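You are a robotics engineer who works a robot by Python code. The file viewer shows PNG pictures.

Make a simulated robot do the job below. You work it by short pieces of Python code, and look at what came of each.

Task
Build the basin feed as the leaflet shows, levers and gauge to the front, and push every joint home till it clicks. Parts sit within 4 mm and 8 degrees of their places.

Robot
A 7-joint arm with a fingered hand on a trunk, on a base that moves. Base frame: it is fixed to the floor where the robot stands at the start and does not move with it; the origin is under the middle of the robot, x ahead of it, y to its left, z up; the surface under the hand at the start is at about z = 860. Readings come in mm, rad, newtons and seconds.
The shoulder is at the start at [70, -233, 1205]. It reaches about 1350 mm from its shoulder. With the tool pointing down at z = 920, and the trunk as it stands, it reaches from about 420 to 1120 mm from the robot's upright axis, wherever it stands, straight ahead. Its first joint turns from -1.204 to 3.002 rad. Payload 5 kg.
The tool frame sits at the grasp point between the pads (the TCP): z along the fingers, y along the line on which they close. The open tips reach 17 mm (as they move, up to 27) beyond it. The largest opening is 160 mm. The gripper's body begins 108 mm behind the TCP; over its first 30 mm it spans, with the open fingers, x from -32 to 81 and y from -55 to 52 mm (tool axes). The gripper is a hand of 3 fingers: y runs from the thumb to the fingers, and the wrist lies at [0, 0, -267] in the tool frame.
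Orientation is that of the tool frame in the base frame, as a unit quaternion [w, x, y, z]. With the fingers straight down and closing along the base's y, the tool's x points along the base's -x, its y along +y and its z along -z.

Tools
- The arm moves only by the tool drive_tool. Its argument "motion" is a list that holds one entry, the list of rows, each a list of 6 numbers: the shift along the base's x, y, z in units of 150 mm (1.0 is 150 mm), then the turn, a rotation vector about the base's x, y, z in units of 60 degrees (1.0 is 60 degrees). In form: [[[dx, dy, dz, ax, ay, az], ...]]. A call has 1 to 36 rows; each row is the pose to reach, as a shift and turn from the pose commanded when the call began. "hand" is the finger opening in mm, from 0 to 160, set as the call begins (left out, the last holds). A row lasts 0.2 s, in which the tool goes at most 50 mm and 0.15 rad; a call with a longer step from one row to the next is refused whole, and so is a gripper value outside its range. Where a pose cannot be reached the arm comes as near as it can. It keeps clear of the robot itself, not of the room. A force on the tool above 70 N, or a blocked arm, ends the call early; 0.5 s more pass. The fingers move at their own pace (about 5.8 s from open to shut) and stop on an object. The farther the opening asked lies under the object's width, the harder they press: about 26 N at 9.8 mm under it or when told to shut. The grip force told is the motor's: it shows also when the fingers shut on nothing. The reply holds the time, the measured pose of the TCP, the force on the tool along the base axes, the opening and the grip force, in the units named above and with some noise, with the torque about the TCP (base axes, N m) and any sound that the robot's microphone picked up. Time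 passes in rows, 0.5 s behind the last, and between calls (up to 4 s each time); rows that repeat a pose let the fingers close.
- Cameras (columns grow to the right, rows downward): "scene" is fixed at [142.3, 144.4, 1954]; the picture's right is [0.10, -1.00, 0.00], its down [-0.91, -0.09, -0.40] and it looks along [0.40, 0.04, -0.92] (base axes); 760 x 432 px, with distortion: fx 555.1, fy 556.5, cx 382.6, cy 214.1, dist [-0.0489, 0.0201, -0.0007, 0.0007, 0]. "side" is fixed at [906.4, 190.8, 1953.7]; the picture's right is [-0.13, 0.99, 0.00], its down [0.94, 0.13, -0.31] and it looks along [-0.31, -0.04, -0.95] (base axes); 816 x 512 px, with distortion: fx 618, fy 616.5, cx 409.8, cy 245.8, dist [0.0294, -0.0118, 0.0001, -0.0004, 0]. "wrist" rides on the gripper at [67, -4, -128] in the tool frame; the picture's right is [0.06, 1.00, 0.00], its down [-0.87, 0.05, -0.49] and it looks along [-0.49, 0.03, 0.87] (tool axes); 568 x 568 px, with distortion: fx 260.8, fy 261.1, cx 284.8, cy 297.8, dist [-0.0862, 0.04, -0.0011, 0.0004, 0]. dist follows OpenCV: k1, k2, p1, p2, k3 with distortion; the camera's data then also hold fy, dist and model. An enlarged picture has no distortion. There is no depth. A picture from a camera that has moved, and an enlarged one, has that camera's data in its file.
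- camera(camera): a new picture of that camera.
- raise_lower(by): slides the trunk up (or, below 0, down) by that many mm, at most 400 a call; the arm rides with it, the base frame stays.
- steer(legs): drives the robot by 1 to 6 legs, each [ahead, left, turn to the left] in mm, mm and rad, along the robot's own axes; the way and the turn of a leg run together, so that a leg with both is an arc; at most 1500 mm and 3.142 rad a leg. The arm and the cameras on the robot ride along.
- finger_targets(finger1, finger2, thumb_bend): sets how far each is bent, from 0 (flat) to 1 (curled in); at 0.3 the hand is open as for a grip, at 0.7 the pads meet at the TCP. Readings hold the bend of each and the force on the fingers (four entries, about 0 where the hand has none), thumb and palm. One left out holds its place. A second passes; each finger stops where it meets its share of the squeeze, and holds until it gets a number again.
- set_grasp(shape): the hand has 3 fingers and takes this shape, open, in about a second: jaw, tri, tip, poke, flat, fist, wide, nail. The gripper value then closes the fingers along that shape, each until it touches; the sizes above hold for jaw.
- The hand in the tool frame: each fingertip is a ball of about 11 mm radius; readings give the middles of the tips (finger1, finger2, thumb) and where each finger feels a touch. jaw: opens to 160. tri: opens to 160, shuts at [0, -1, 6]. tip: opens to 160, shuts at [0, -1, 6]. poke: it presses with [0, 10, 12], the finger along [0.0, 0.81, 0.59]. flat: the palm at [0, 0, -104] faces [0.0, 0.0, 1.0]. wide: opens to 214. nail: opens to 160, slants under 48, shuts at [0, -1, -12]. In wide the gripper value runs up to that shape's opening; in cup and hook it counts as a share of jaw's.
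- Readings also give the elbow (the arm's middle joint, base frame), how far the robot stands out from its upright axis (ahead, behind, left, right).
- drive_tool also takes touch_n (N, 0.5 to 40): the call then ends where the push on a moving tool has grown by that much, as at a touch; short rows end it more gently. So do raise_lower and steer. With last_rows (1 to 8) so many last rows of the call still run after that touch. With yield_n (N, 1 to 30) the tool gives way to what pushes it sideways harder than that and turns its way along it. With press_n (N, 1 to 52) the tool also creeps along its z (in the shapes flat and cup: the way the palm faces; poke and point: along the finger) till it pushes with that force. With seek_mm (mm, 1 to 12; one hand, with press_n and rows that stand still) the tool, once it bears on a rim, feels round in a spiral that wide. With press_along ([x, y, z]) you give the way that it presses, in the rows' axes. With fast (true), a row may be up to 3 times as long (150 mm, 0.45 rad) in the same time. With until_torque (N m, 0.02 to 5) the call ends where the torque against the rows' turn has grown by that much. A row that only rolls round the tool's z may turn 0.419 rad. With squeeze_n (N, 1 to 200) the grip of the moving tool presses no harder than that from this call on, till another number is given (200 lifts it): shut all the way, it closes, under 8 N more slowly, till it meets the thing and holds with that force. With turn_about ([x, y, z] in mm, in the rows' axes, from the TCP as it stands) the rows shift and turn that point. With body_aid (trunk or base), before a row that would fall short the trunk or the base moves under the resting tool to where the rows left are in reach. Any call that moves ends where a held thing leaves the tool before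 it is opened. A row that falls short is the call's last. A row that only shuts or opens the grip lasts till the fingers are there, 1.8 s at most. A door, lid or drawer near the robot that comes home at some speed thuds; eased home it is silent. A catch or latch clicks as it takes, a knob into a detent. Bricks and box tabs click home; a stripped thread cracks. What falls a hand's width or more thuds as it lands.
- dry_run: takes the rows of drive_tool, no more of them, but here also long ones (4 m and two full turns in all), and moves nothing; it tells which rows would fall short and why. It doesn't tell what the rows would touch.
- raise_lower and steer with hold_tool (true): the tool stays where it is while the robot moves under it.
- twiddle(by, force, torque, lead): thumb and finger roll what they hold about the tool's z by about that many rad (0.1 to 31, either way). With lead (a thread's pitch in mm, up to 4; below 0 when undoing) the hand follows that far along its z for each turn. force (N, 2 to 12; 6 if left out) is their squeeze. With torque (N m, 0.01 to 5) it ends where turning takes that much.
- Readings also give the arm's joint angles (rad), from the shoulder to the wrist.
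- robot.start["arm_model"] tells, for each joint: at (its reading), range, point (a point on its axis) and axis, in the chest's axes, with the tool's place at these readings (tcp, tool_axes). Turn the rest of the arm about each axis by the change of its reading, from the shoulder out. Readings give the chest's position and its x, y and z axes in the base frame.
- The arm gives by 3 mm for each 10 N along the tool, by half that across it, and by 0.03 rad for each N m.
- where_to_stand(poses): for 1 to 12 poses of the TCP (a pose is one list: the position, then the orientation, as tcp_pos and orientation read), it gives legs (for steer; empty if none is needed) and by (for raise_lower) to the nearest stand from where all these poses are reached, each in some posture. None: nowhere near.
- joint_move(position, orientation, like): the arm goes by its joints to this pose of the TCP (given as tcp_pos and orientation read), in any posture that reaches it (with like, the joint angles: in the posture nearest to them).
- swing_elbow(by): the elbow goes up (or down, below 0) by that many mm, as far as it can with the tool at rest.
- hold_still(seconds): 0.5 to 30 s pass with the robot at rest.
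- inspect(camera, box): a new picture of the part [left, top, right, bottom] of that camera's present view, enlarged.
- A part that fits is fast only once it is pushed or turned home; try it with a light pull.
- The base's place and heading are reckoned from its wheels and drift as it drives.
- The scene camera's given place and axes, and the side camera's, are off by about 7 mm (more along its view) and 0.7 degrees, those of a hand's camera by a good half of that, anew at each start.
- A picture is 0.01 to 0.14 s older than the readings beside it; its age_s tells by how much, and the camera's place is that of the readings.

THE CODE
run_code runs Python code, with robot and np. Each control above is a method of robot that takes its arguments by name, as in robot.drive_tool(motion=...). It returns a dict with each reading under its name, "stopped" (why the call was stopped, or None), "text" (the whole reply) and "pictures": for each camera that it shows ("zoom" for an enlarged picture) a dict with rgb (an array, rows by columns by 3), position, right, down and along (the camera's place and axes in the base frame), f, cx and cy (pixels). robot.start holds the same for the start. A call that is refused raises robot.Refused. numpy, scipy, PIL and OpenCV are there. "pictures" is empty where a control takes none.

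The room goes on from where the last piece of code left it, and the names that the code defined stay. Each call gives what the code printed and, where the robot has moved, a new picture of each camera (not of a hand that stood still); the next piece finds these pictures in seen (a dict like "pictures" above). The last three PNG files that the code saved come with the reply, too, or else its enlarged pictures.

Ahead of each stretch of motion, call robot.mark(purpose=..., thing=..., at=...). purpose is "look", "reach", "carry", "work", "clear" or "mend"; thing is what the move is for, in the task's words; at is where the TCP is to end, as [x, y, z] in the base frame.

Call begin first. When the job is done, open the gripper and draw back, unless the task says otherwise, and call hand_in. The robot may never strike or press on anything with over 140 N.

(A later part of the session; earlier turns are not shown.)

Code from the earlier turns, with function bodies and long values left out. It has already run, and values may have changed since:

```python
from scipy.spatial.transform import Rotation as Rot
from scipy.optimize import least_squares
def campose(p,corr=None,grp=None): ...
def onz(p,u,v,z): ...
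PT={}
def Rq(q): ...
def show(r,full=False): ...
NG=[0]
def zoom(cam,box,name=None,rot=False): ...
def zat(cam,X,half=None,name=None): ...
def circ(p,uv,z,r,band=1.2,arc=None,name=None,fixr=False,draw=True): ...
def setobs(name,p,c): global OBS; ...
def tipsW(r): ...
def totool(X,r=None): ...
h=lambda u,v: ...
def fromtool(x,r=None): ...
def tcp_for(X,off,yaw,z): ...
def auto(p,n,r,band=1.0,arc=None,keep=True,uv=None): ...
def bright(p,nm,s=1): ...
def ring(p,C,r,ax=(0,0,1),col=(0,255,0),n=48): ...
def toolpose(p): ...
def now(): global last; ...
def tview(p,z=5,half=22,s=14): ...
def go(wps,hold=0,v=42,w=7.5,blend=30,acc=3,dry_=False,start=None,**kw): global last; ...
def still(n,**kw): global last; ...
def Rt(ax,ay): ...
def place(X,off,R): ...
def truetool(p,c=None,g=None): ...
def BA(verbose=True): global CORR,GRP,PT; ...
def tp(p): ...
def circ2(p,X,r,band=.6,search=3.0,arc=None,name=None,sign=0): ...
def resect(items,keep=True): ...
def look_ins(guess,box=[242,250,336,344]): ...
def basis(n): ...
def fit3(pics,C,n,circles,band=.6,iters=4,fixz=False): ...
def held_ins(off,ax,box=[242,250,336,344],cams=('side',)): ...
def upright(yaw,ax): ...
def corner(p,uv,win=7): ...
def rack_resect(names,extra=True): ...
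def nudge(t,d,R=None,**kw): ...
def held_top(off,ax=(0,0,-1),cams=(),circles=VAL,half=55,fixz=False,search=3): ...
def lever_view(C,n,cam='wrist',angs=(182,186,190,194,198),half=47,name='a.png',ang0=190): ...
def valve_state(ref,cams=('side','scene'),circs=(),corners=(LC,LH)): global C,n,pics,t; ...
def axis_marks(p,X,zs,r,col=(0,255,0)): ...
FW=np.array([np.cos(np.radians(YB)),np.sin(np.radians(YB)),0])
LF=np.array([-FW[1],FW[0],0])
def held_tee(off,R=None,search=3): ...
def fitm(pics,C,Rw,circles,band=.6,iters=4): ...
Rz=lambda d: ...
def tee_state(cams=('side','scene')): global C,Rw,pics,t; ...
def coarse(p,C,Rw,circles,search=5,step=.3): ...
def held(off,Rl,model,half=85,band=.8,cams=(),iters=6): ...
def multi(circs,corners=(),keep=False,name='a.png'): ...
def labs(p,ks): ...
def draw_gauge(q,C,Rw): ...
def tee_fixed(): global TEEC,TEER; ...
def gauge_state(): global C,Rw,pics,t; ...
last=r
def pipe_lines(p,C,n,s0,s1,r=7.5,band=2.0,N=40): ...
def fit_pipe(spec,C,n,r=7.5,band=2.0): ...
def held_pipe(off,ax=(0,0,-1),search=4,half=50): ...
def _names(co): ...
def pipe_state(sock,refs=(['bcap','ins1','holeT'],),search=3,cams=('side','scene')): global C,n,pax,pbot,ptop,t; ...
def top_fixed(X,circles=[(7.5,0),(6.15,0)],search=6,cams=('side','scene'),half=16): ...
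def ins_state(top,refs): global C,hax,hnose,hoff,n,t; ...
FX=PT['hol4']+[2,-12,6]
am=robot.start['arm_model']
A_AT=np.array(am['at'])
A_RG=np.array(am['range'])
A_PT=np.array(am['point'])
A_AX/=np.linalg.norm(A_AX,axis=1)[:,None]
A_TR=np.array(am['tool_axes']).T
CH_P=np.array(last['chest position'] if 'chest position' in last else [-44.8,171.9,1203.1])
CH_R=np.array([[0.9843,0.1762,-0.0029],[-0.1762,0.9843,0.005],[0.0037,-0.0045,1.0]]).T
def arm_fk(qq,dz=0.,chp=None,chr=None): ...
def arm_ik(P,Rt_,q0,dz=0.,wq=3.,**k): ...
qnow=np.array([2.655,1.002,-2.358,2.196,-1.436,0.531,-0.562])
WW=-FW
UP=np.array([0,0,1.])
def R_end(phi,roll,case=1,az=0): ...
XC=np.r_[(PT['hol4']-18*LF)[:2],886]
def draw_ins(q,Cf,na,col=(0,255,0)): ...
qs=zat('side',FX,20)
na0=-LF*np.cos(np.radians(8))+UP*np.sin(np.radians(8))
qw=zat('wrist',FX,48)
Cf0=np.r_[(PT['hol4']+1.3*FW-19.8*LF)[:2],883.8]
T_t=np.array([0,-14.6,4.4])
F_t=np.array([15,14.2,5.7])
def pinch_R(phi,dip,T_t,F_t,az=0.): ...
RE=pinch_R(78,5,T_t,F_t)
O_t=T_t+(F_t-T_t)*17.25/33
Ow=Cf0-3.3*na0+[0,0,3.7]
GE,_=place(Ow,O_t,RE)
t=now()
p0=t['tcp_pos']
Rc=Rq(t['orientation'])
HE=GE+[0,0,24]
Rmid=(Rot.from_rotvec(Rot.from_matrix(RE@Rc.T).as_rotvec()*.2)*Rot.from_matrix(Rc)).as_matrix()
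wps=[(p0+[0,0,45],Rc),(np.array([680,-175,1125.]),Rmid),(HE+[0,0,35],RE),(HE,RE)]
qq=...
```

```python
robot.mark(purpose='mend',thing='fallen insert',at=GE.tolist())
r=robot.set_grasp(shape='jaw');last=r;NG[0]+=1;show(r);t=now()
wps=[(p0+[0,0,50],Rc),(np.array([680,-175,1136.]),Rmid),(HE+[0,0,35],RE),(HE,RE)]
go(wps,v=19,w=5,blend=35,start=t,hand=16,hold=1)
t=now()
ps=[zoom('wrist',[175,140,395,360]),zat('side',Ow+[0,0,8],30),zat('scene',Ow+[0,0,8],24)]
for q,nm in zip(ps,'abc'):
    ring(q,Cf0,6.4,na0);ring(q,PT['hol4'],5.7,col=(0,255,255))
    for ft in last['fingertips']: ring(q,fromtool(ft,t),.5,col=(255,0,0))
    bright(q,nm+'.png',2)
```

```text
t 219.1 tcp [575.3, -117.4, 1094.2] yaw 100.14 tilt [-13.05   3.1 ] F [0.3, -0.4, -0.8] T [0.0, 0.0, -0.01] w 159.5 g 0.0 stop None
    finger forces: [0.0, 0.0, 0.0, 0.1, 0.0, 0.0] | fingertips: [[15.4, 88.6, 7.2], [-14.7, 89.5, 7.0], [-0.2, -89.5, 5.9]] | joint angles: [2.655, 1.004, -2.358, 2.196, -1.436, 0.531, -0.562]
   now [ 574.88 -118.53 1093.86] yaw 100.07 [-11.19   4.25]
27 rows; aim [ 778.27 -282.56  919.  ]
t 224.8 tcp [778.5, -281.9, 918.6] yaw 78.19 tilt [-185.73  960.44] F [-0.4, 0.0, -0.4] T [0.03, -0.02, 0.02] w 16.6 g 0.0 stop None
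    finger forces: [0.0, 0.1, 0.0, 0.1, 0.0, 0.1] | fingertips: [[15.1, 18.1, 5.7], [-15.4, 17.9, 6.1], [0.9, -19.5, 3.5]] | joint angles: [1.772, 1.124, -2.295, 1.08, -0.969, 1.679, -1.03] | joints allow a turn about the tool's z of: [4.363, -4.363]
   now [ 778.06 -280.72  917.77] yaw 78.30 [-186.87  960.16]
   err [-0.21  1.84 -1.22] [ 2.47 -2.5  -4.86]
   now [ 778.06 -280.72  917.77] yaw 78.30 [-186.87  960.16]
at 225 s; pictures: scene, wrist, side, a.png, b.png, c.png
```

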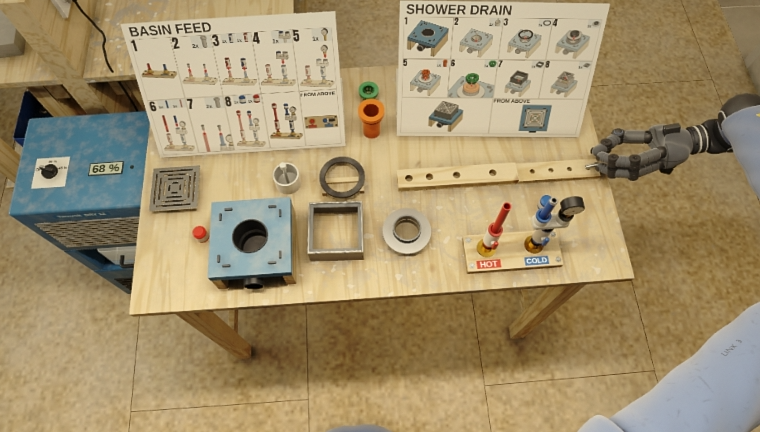

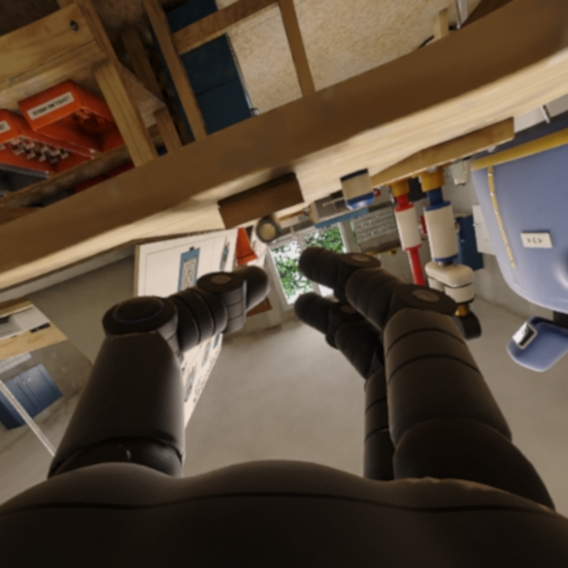

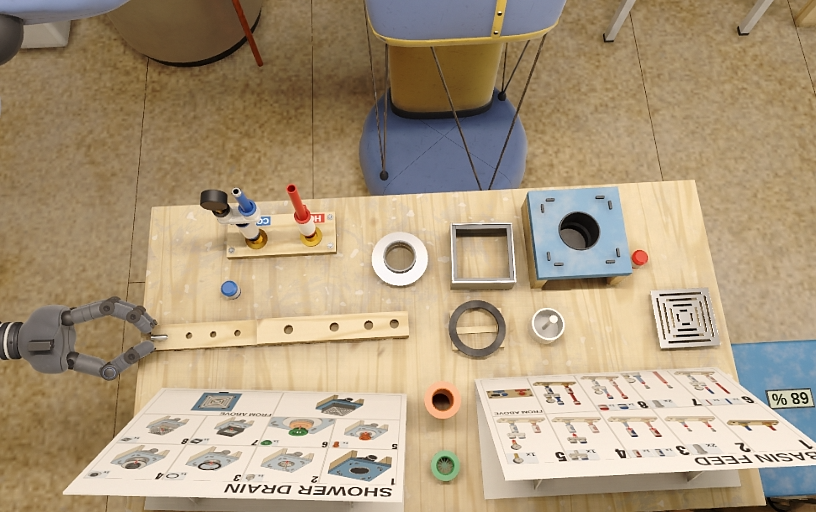

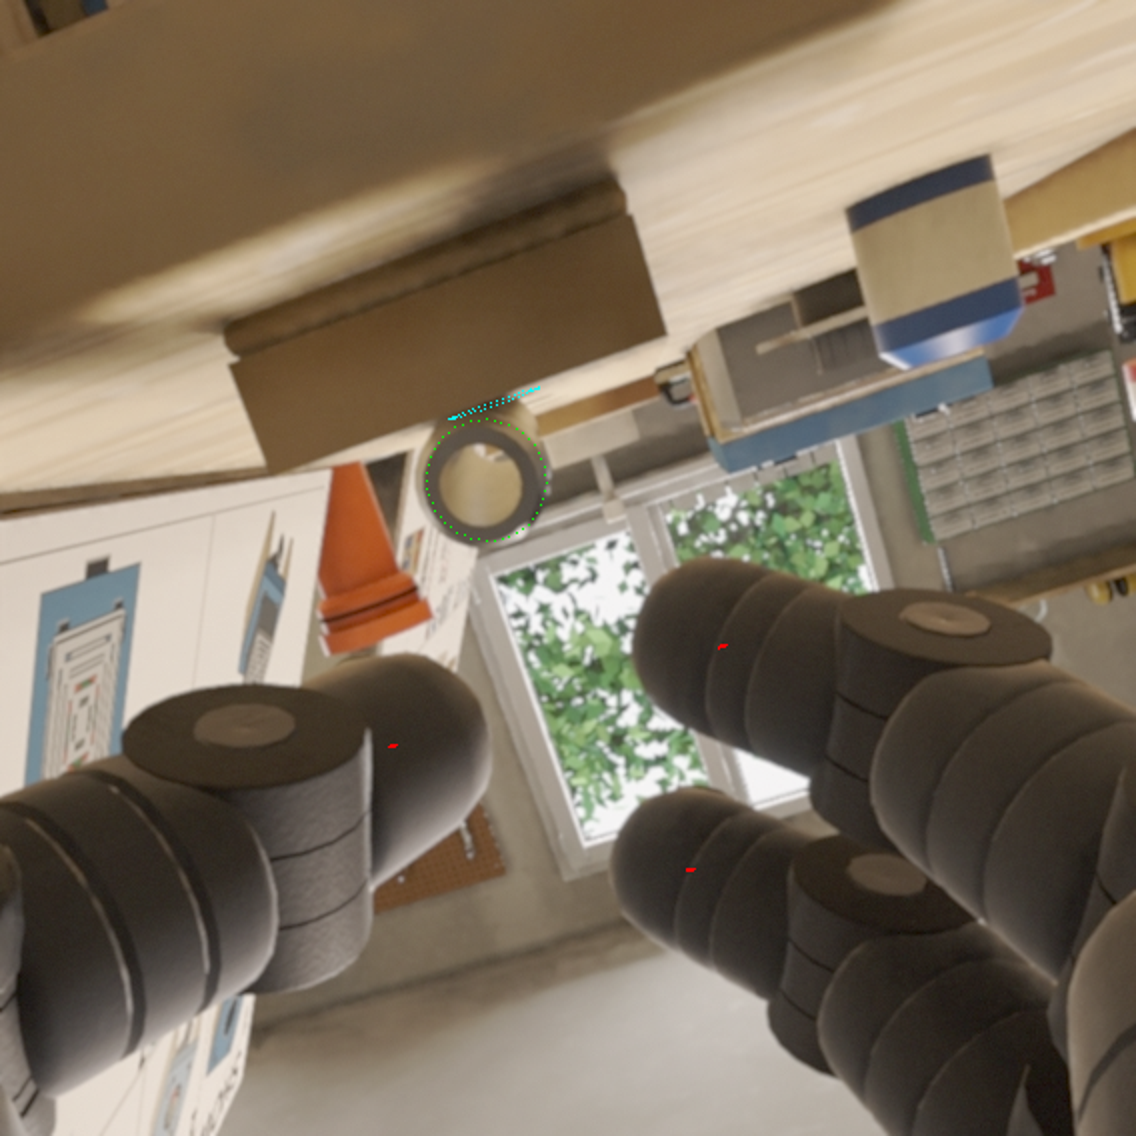

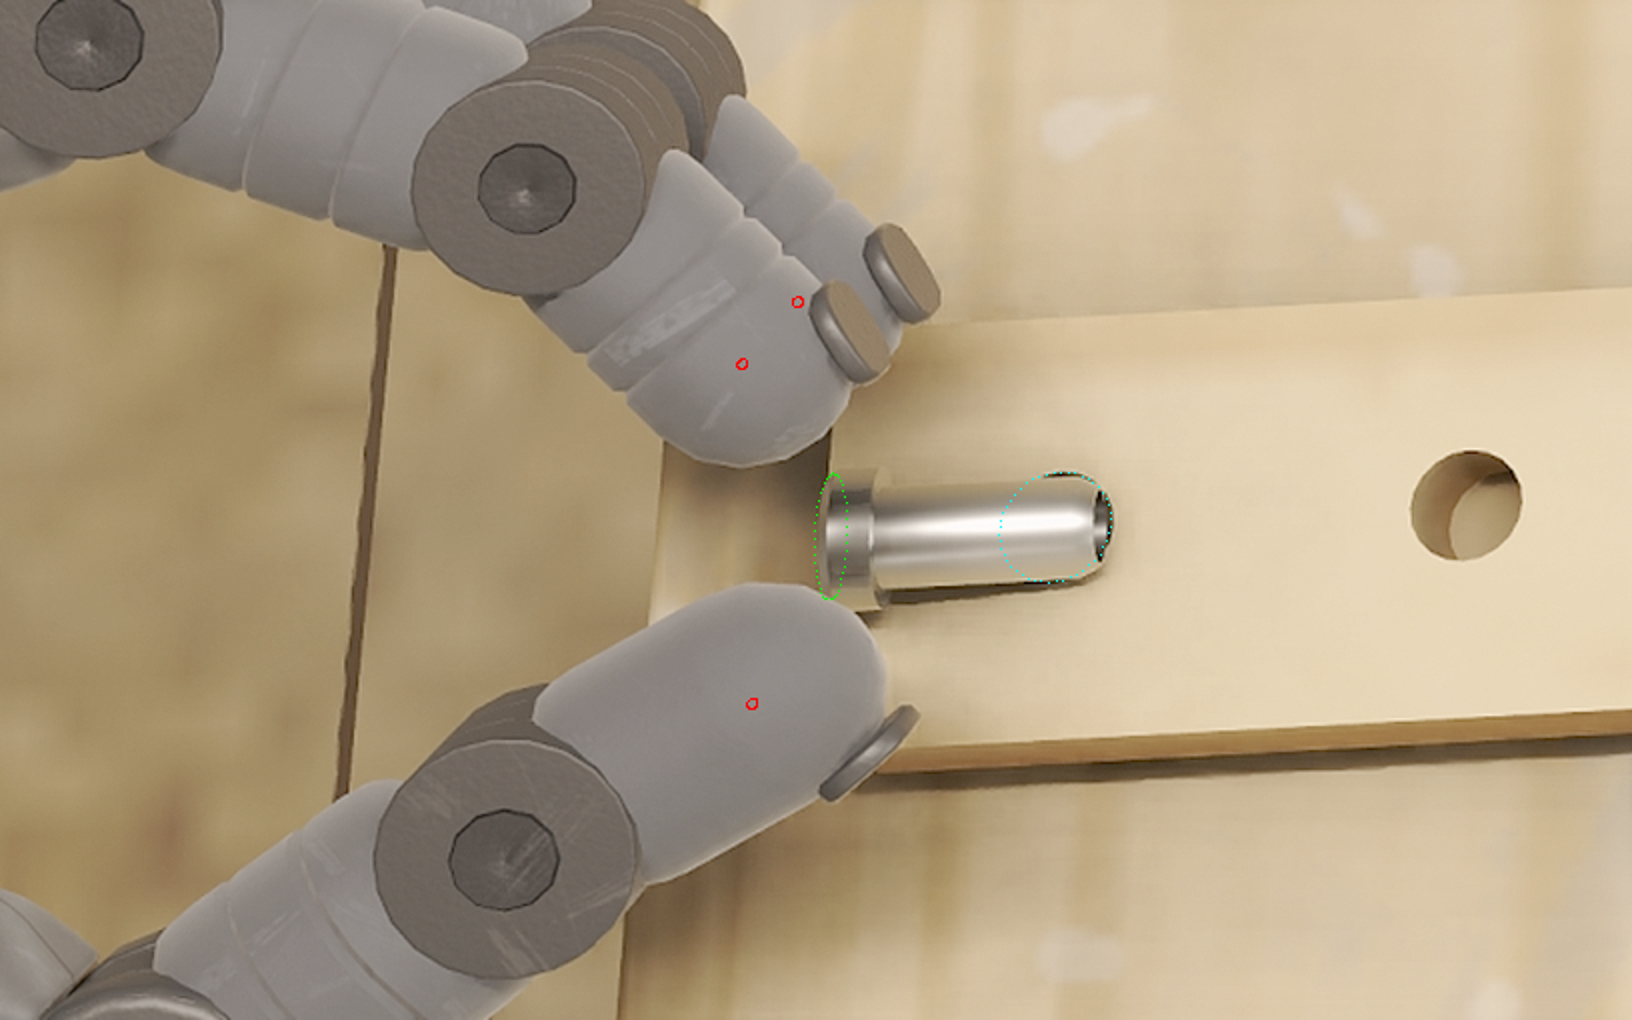

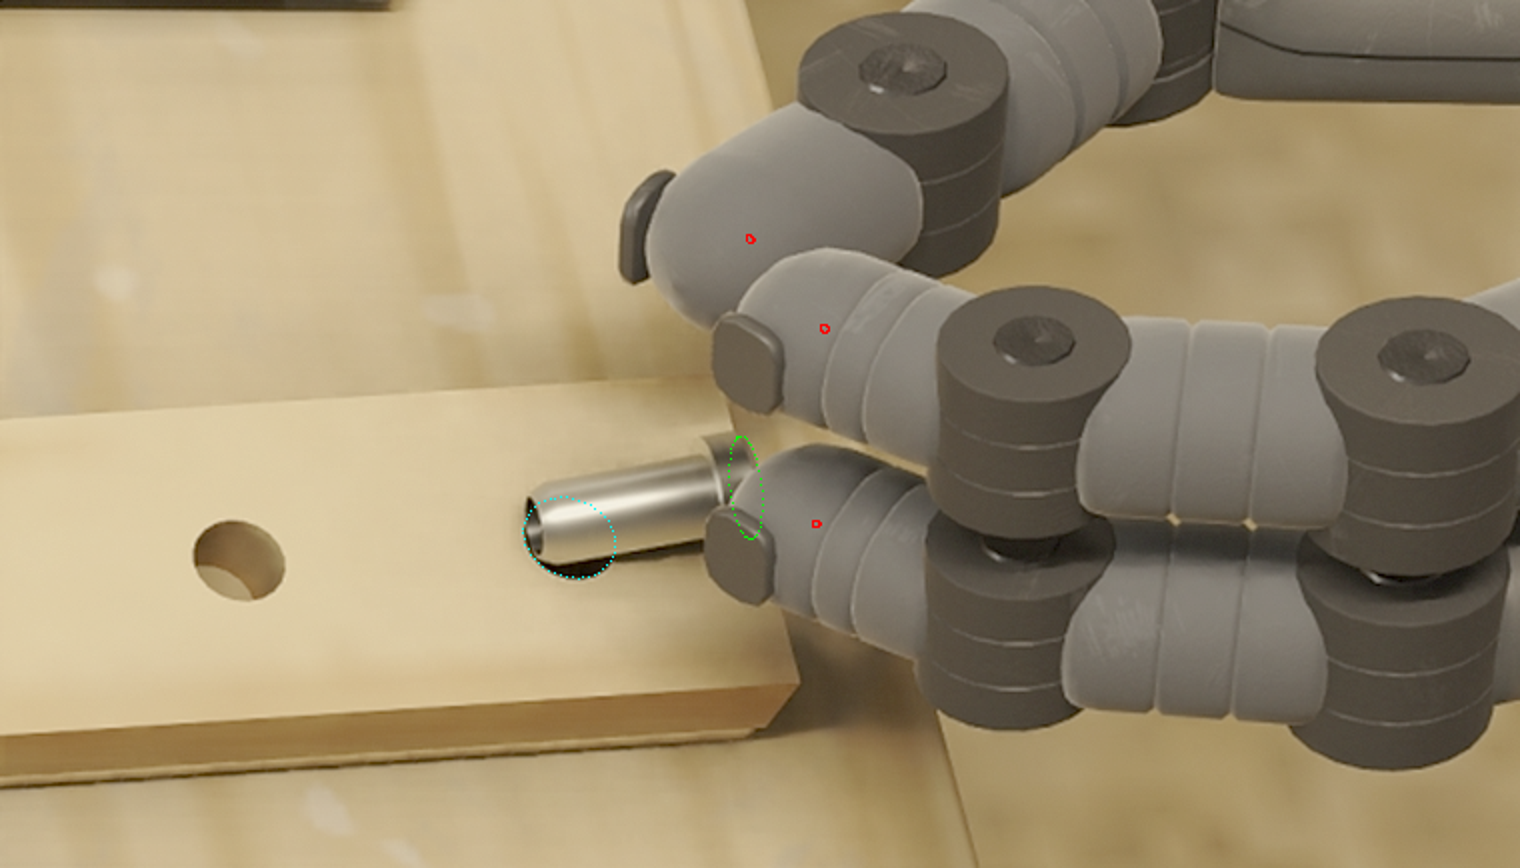

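```python
T_t=np.array([0,-15.7,5.]);F_t=np.array([15,14.8,5.8]);O_t=T_t+(F_t-T_t)*17.75/34
RE=pinch_R(78,5.5,T_t,F_t)
def lying(Cg):
    q=zat('wrist',Cg,47);tt=tp(q)
    Cq,nq=fit3([q],Cg,na0,[(4.25,0),(6.3,0)],band=.9)
    o_,_=campose(q);d_=Cq-o_;Cq=o_+d_*((Cf0-o_)@LF)/(d_@LF)
    print('face',Cq,'vs plan',(Cq-Cf0)@FW,Cq[2]-Cf0[2]);return Cq,tt
Cf,t=lying(Cf0+.45*FW+[0,0,.25])
Ow=Cf-3.2*na0+[0,0,4.0]
GE,_=place(Ow,O_t,RE);print(GE,GE-t['tcp_pos'])
go([(GE+[0,0,12],RE),(GE+[0,0,.3],RE)],v=4,acc=2,blend=4,start=t,touch_n=3)
def pinch_state():
    global Cf,t
    Cf,t=lying(Cf);Cc=Cf-3.2*na0
    for nm,ft in zip(('F1','F2','T'),last['fingertips']):
        d_=fromtool(ft,t)-Cc;print(nm,'w %.2f s %.2f z %.2f  r %.2f'%(d_@FW,d_@LF,d_[2],np.linalg.norm(d_-(d_@na0)*na0)),'ax %.2f'%-(d_@na0))
    d_=fromtool(O_t,t)-Cc;print('O w %.2f s %.2f z %.2f ax %.2f'%(d_@FW,d_@LF,d_[2],-(d_@na0)))
    ps=[zat('wrist',Cf,70),zat('side',Cf,24),zat('scene',Cf,20)]
    for q,nm in zip(ps,'abc'):
        ring(q,Cf,6.3,na0)
        for ft in last['fingertips']: ring(q,fromtool(ft,t),.5,col=(255,0,0))
        bright(q,nm+'.png',2)
pinch_state()
```

```text
fit3 C [ 775.61 -285.87  884.05] axis [ 19.64 -96.47  17.56] tilt 79.9 dr [ 0.01 -0.19] mad 0.011
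face [ 775.49 -282.91  884.11] vs plan 0.7385789355644997 0.3116796195170082
[ 778.56 -282.98  895.87] [  0.49  -2.26 -21.9 ]
8 rows; aim [ 778.56 -282.98  896.17]
t 226.8 tcp [777.8, -283.3, 896.4] yaw 79.16 tilt [-175.12  961.6 ] F [-0.3, -0.8, 0.1] T [0.0, -0.02, 0.04] w 16.6 g 0.0 stop None
    finger forces: [0.1, 0.0, 0.1, 0.1, 0.0, 0.1] | fingertips: [[15.1, 18.1, 5.7], [-15.4, 17.9, 6.1], [0.9, -19.5, 3.5]] | joint angles: [1.71, 1.129, -2.243, 1.065, -0.949, 1.662, -1.051] | joints allow a turn about the tool's z of: [4.538, -4.189]
   now [ 779.31 -282.    897.65] yaw 79.26 [-176.57  961.65]
   err [0.75 0.98 1.48] [-2.53  4.61  1.45]
fit3 C [ 776.39 -298.42  882.04] axis [-14.51 -81.02 -56.79] tilt 55.4 dr [-0.33 -0.03] mad 0.063
face [ 775.61 -282.88  884.58] vs plan 0.8673340090744199 0.7832085676724319
F1 w -18.56 s 0.91 z 4.93  r 19.22 ax 0.21
F2 w -7.41 s 7.32 z 32.59  r 34.11 ax 2.71
T w 21.65 s -1.06 z 5.08  r 22.19 ax -1.76
O w 0.74 s 0.82 z 5.32 ax 0.07
at 227 s; pictures: scene, wrist, side, a.png, b.png, c.png
```

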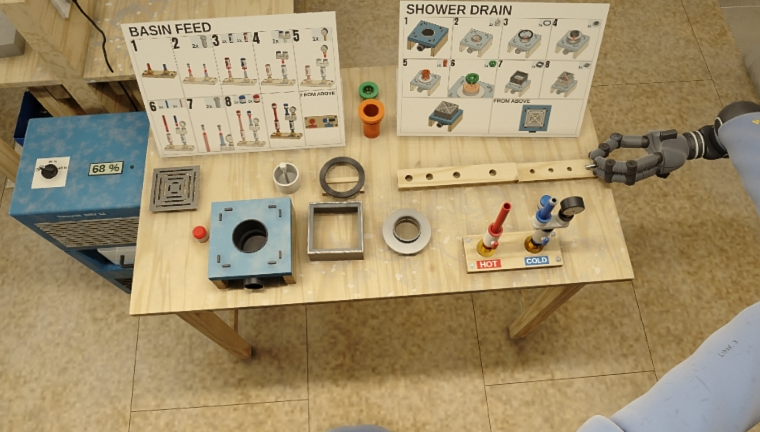

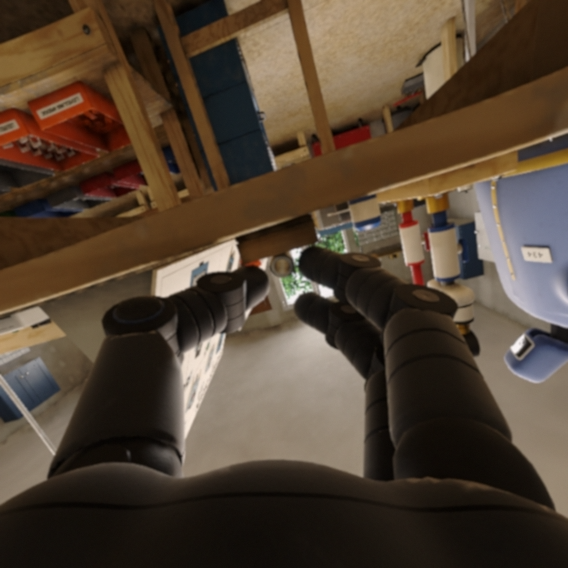

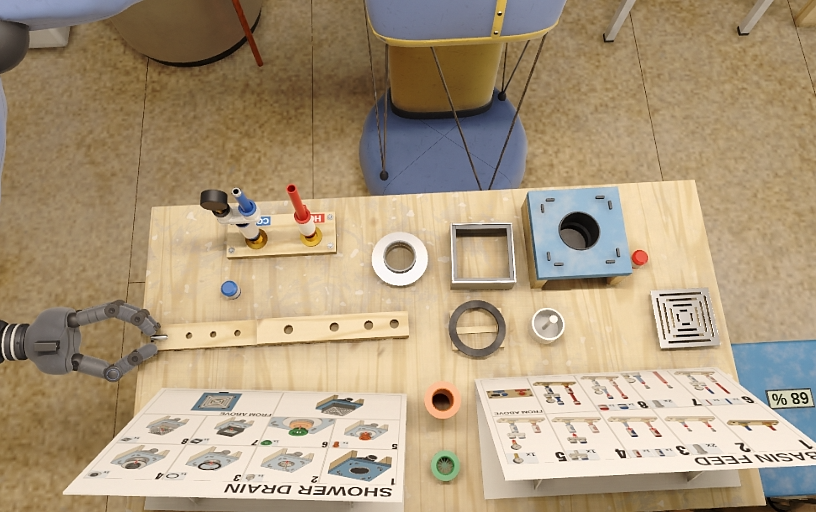

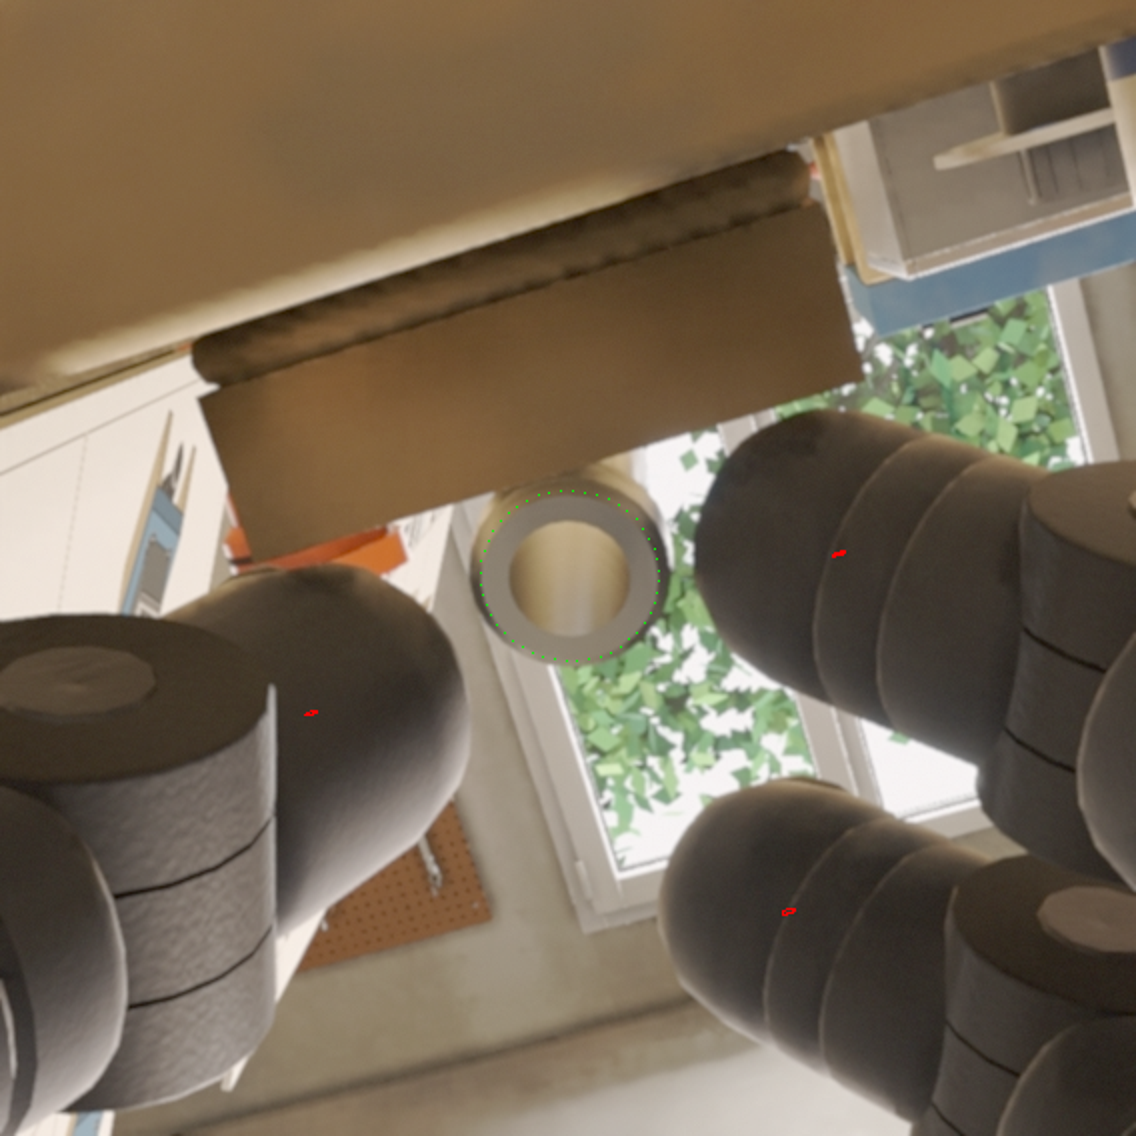

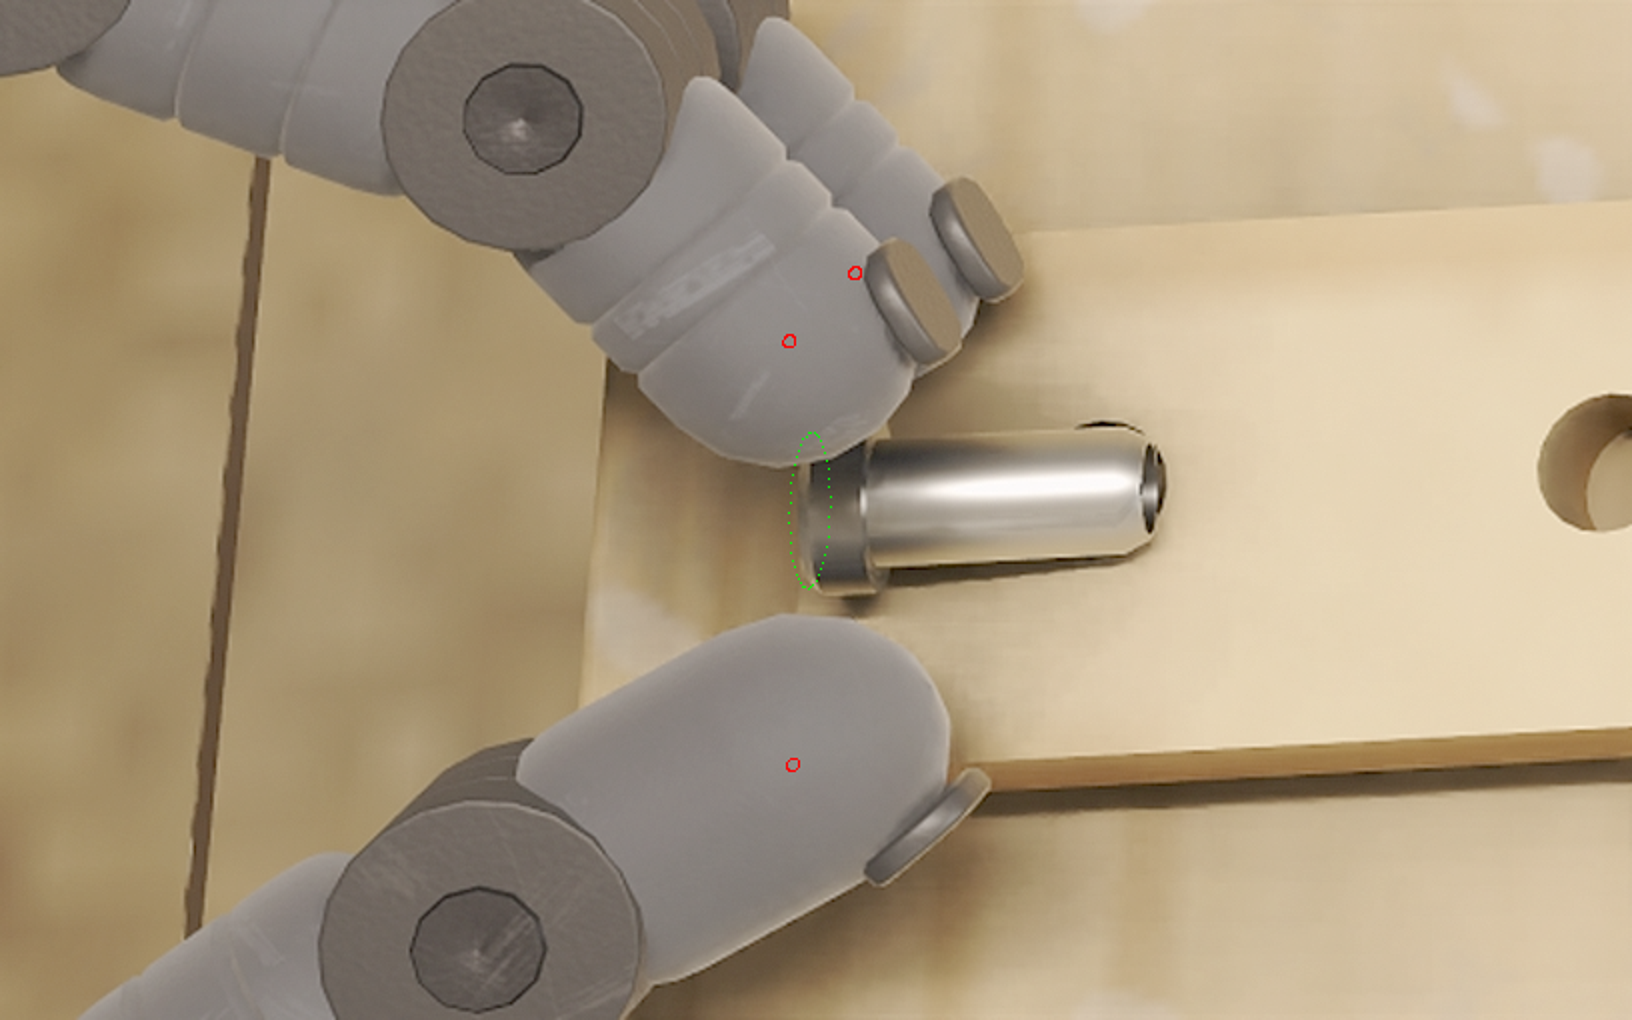

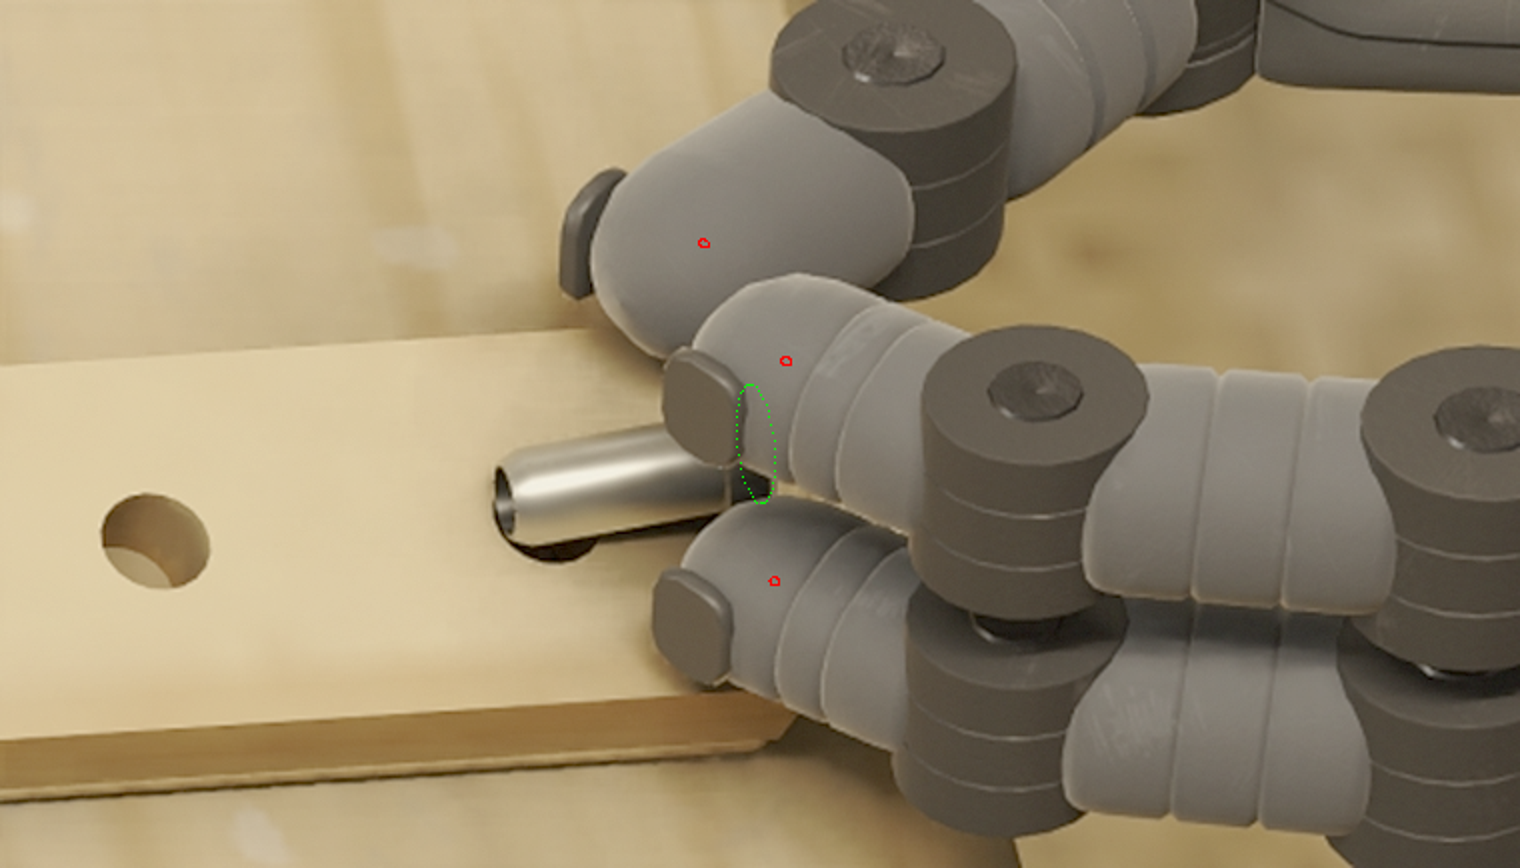

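```python
nudge(t,-.6*FW+[0,0,-1.4],hand=13)
pinch_state()
d_=fromtool(O_t,t)-(Cf-3.2*na0)
if d_[2]<4.7 and abs(d_@FW)<1.3 and abs(d_@na0)<1.4 and max(last['finger forces'])<1:
    still(2,hand=0,squeeze_n=8)
    pinch_state()
```

```text
1 rows; aim [ 778.72 -282.1   896.25]
t 227.5 tcp [776.7, -284.6, 894.5] yaw 79.25 tilt [-178.05  961.39] F [-1.3, -0.5, 0.7] T [0.0, 0.01, 0.01] w 13.8 g 2.8 stop None
    finger forces: [0.9, 0.0, 0.1, 0.1, 0.1, 0.0] | fingertips: [[14.9, 15.5, 5.5], [-14.6, 14.9, 6.1], [0.0, -17.0, 3.9]] | touch: [[23.0, 12.1, 7.7], -, -] | joint angles: [1.707, 1.129, -2.241, 1.065, -0.949, 1.662, -1.052] | joints allow a turn about the tool's z of: [4.538, -4.189]
   now [ 777.99 -283.02  894.55] yaw 79.26 [-175.61  961.95]
   err [-0.73 -0.92 -1.7 ] [ 0.74 -0.87 -0.81]
fit3 C [ 775.31 -284.49  883.54] axis [ 20.23 -97.75   5.95] tilt 86.6 dr [ 0.01 -0.05] mad 0.048
face [ 775.24 -282.95  883.82] vs plan 0.49190344953544846 0.01785926909462887
F1 w -17.15 s -0.19 z 1.89  r 17.24 ax -0.45
F2 w -6.00 s 6.17 z 28.47  r 29.66 ax 2.15
T w 18.54 s -1.10 z 4.38  r 19.01 ax -1.70
O w -0.35 s 0.05 z 2.98 ax -0.37
t 228.4 tcp [776.7, -284.8, 894.5] yaw 79.25 tilt [-178.05  961.39] F [0.5, -1.1, 1.4] T [-0.01, 0.01, 0.04] w 8.5 g 4.5 stop None
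    mean force: [-0.34, -0.31, 1.58] | finger forces: [2.5, 0.0, 0.0, 0.0, 1.0, 0.0] | fingertips: [[14.9, 15.5, 5.5], [-14.7, 13.1, 6.4], [-0.2, -15.8, 3.9]] | touch: [[19.1, 11.0, 7.8], -, [6.5, -6.2, 3.7]] | joint angles: [1.707, 1.129, -2.243, 1.065, -0.949, 1.663, -1.051] | joints allow a turn about the tool's z of: [4.538, -4.189]
   now [ 777.91 -283.21  894.49] yaw 79.21 [-176.06  961.82]
fit3 C [ 781.27 -429.97  861.92] axis [ 13.53 -99.08  -0.  ] tilt 90.0 dr [-0. -0.] mad 0.000
face [ -2590.44   -879.44 123807.62] vs plan -3417.6433382563523 122923.82248379898
F1 w 3400.86 s -0.36 z -122921.95  r 121773.23 ax 17107.07
F2 w 3413.75 s 6.20 z -122896.00  r 121746.99 ax 17109.95
T w 3435.51 s -1.15 z -122918.90  r 121771.29 ax 17105.87
O w 3417.66 s -0.12 z -122920.88 ax 17107.16
at 228 s; pictures: scene, wrist, side, a.png, b.png, c.png
```

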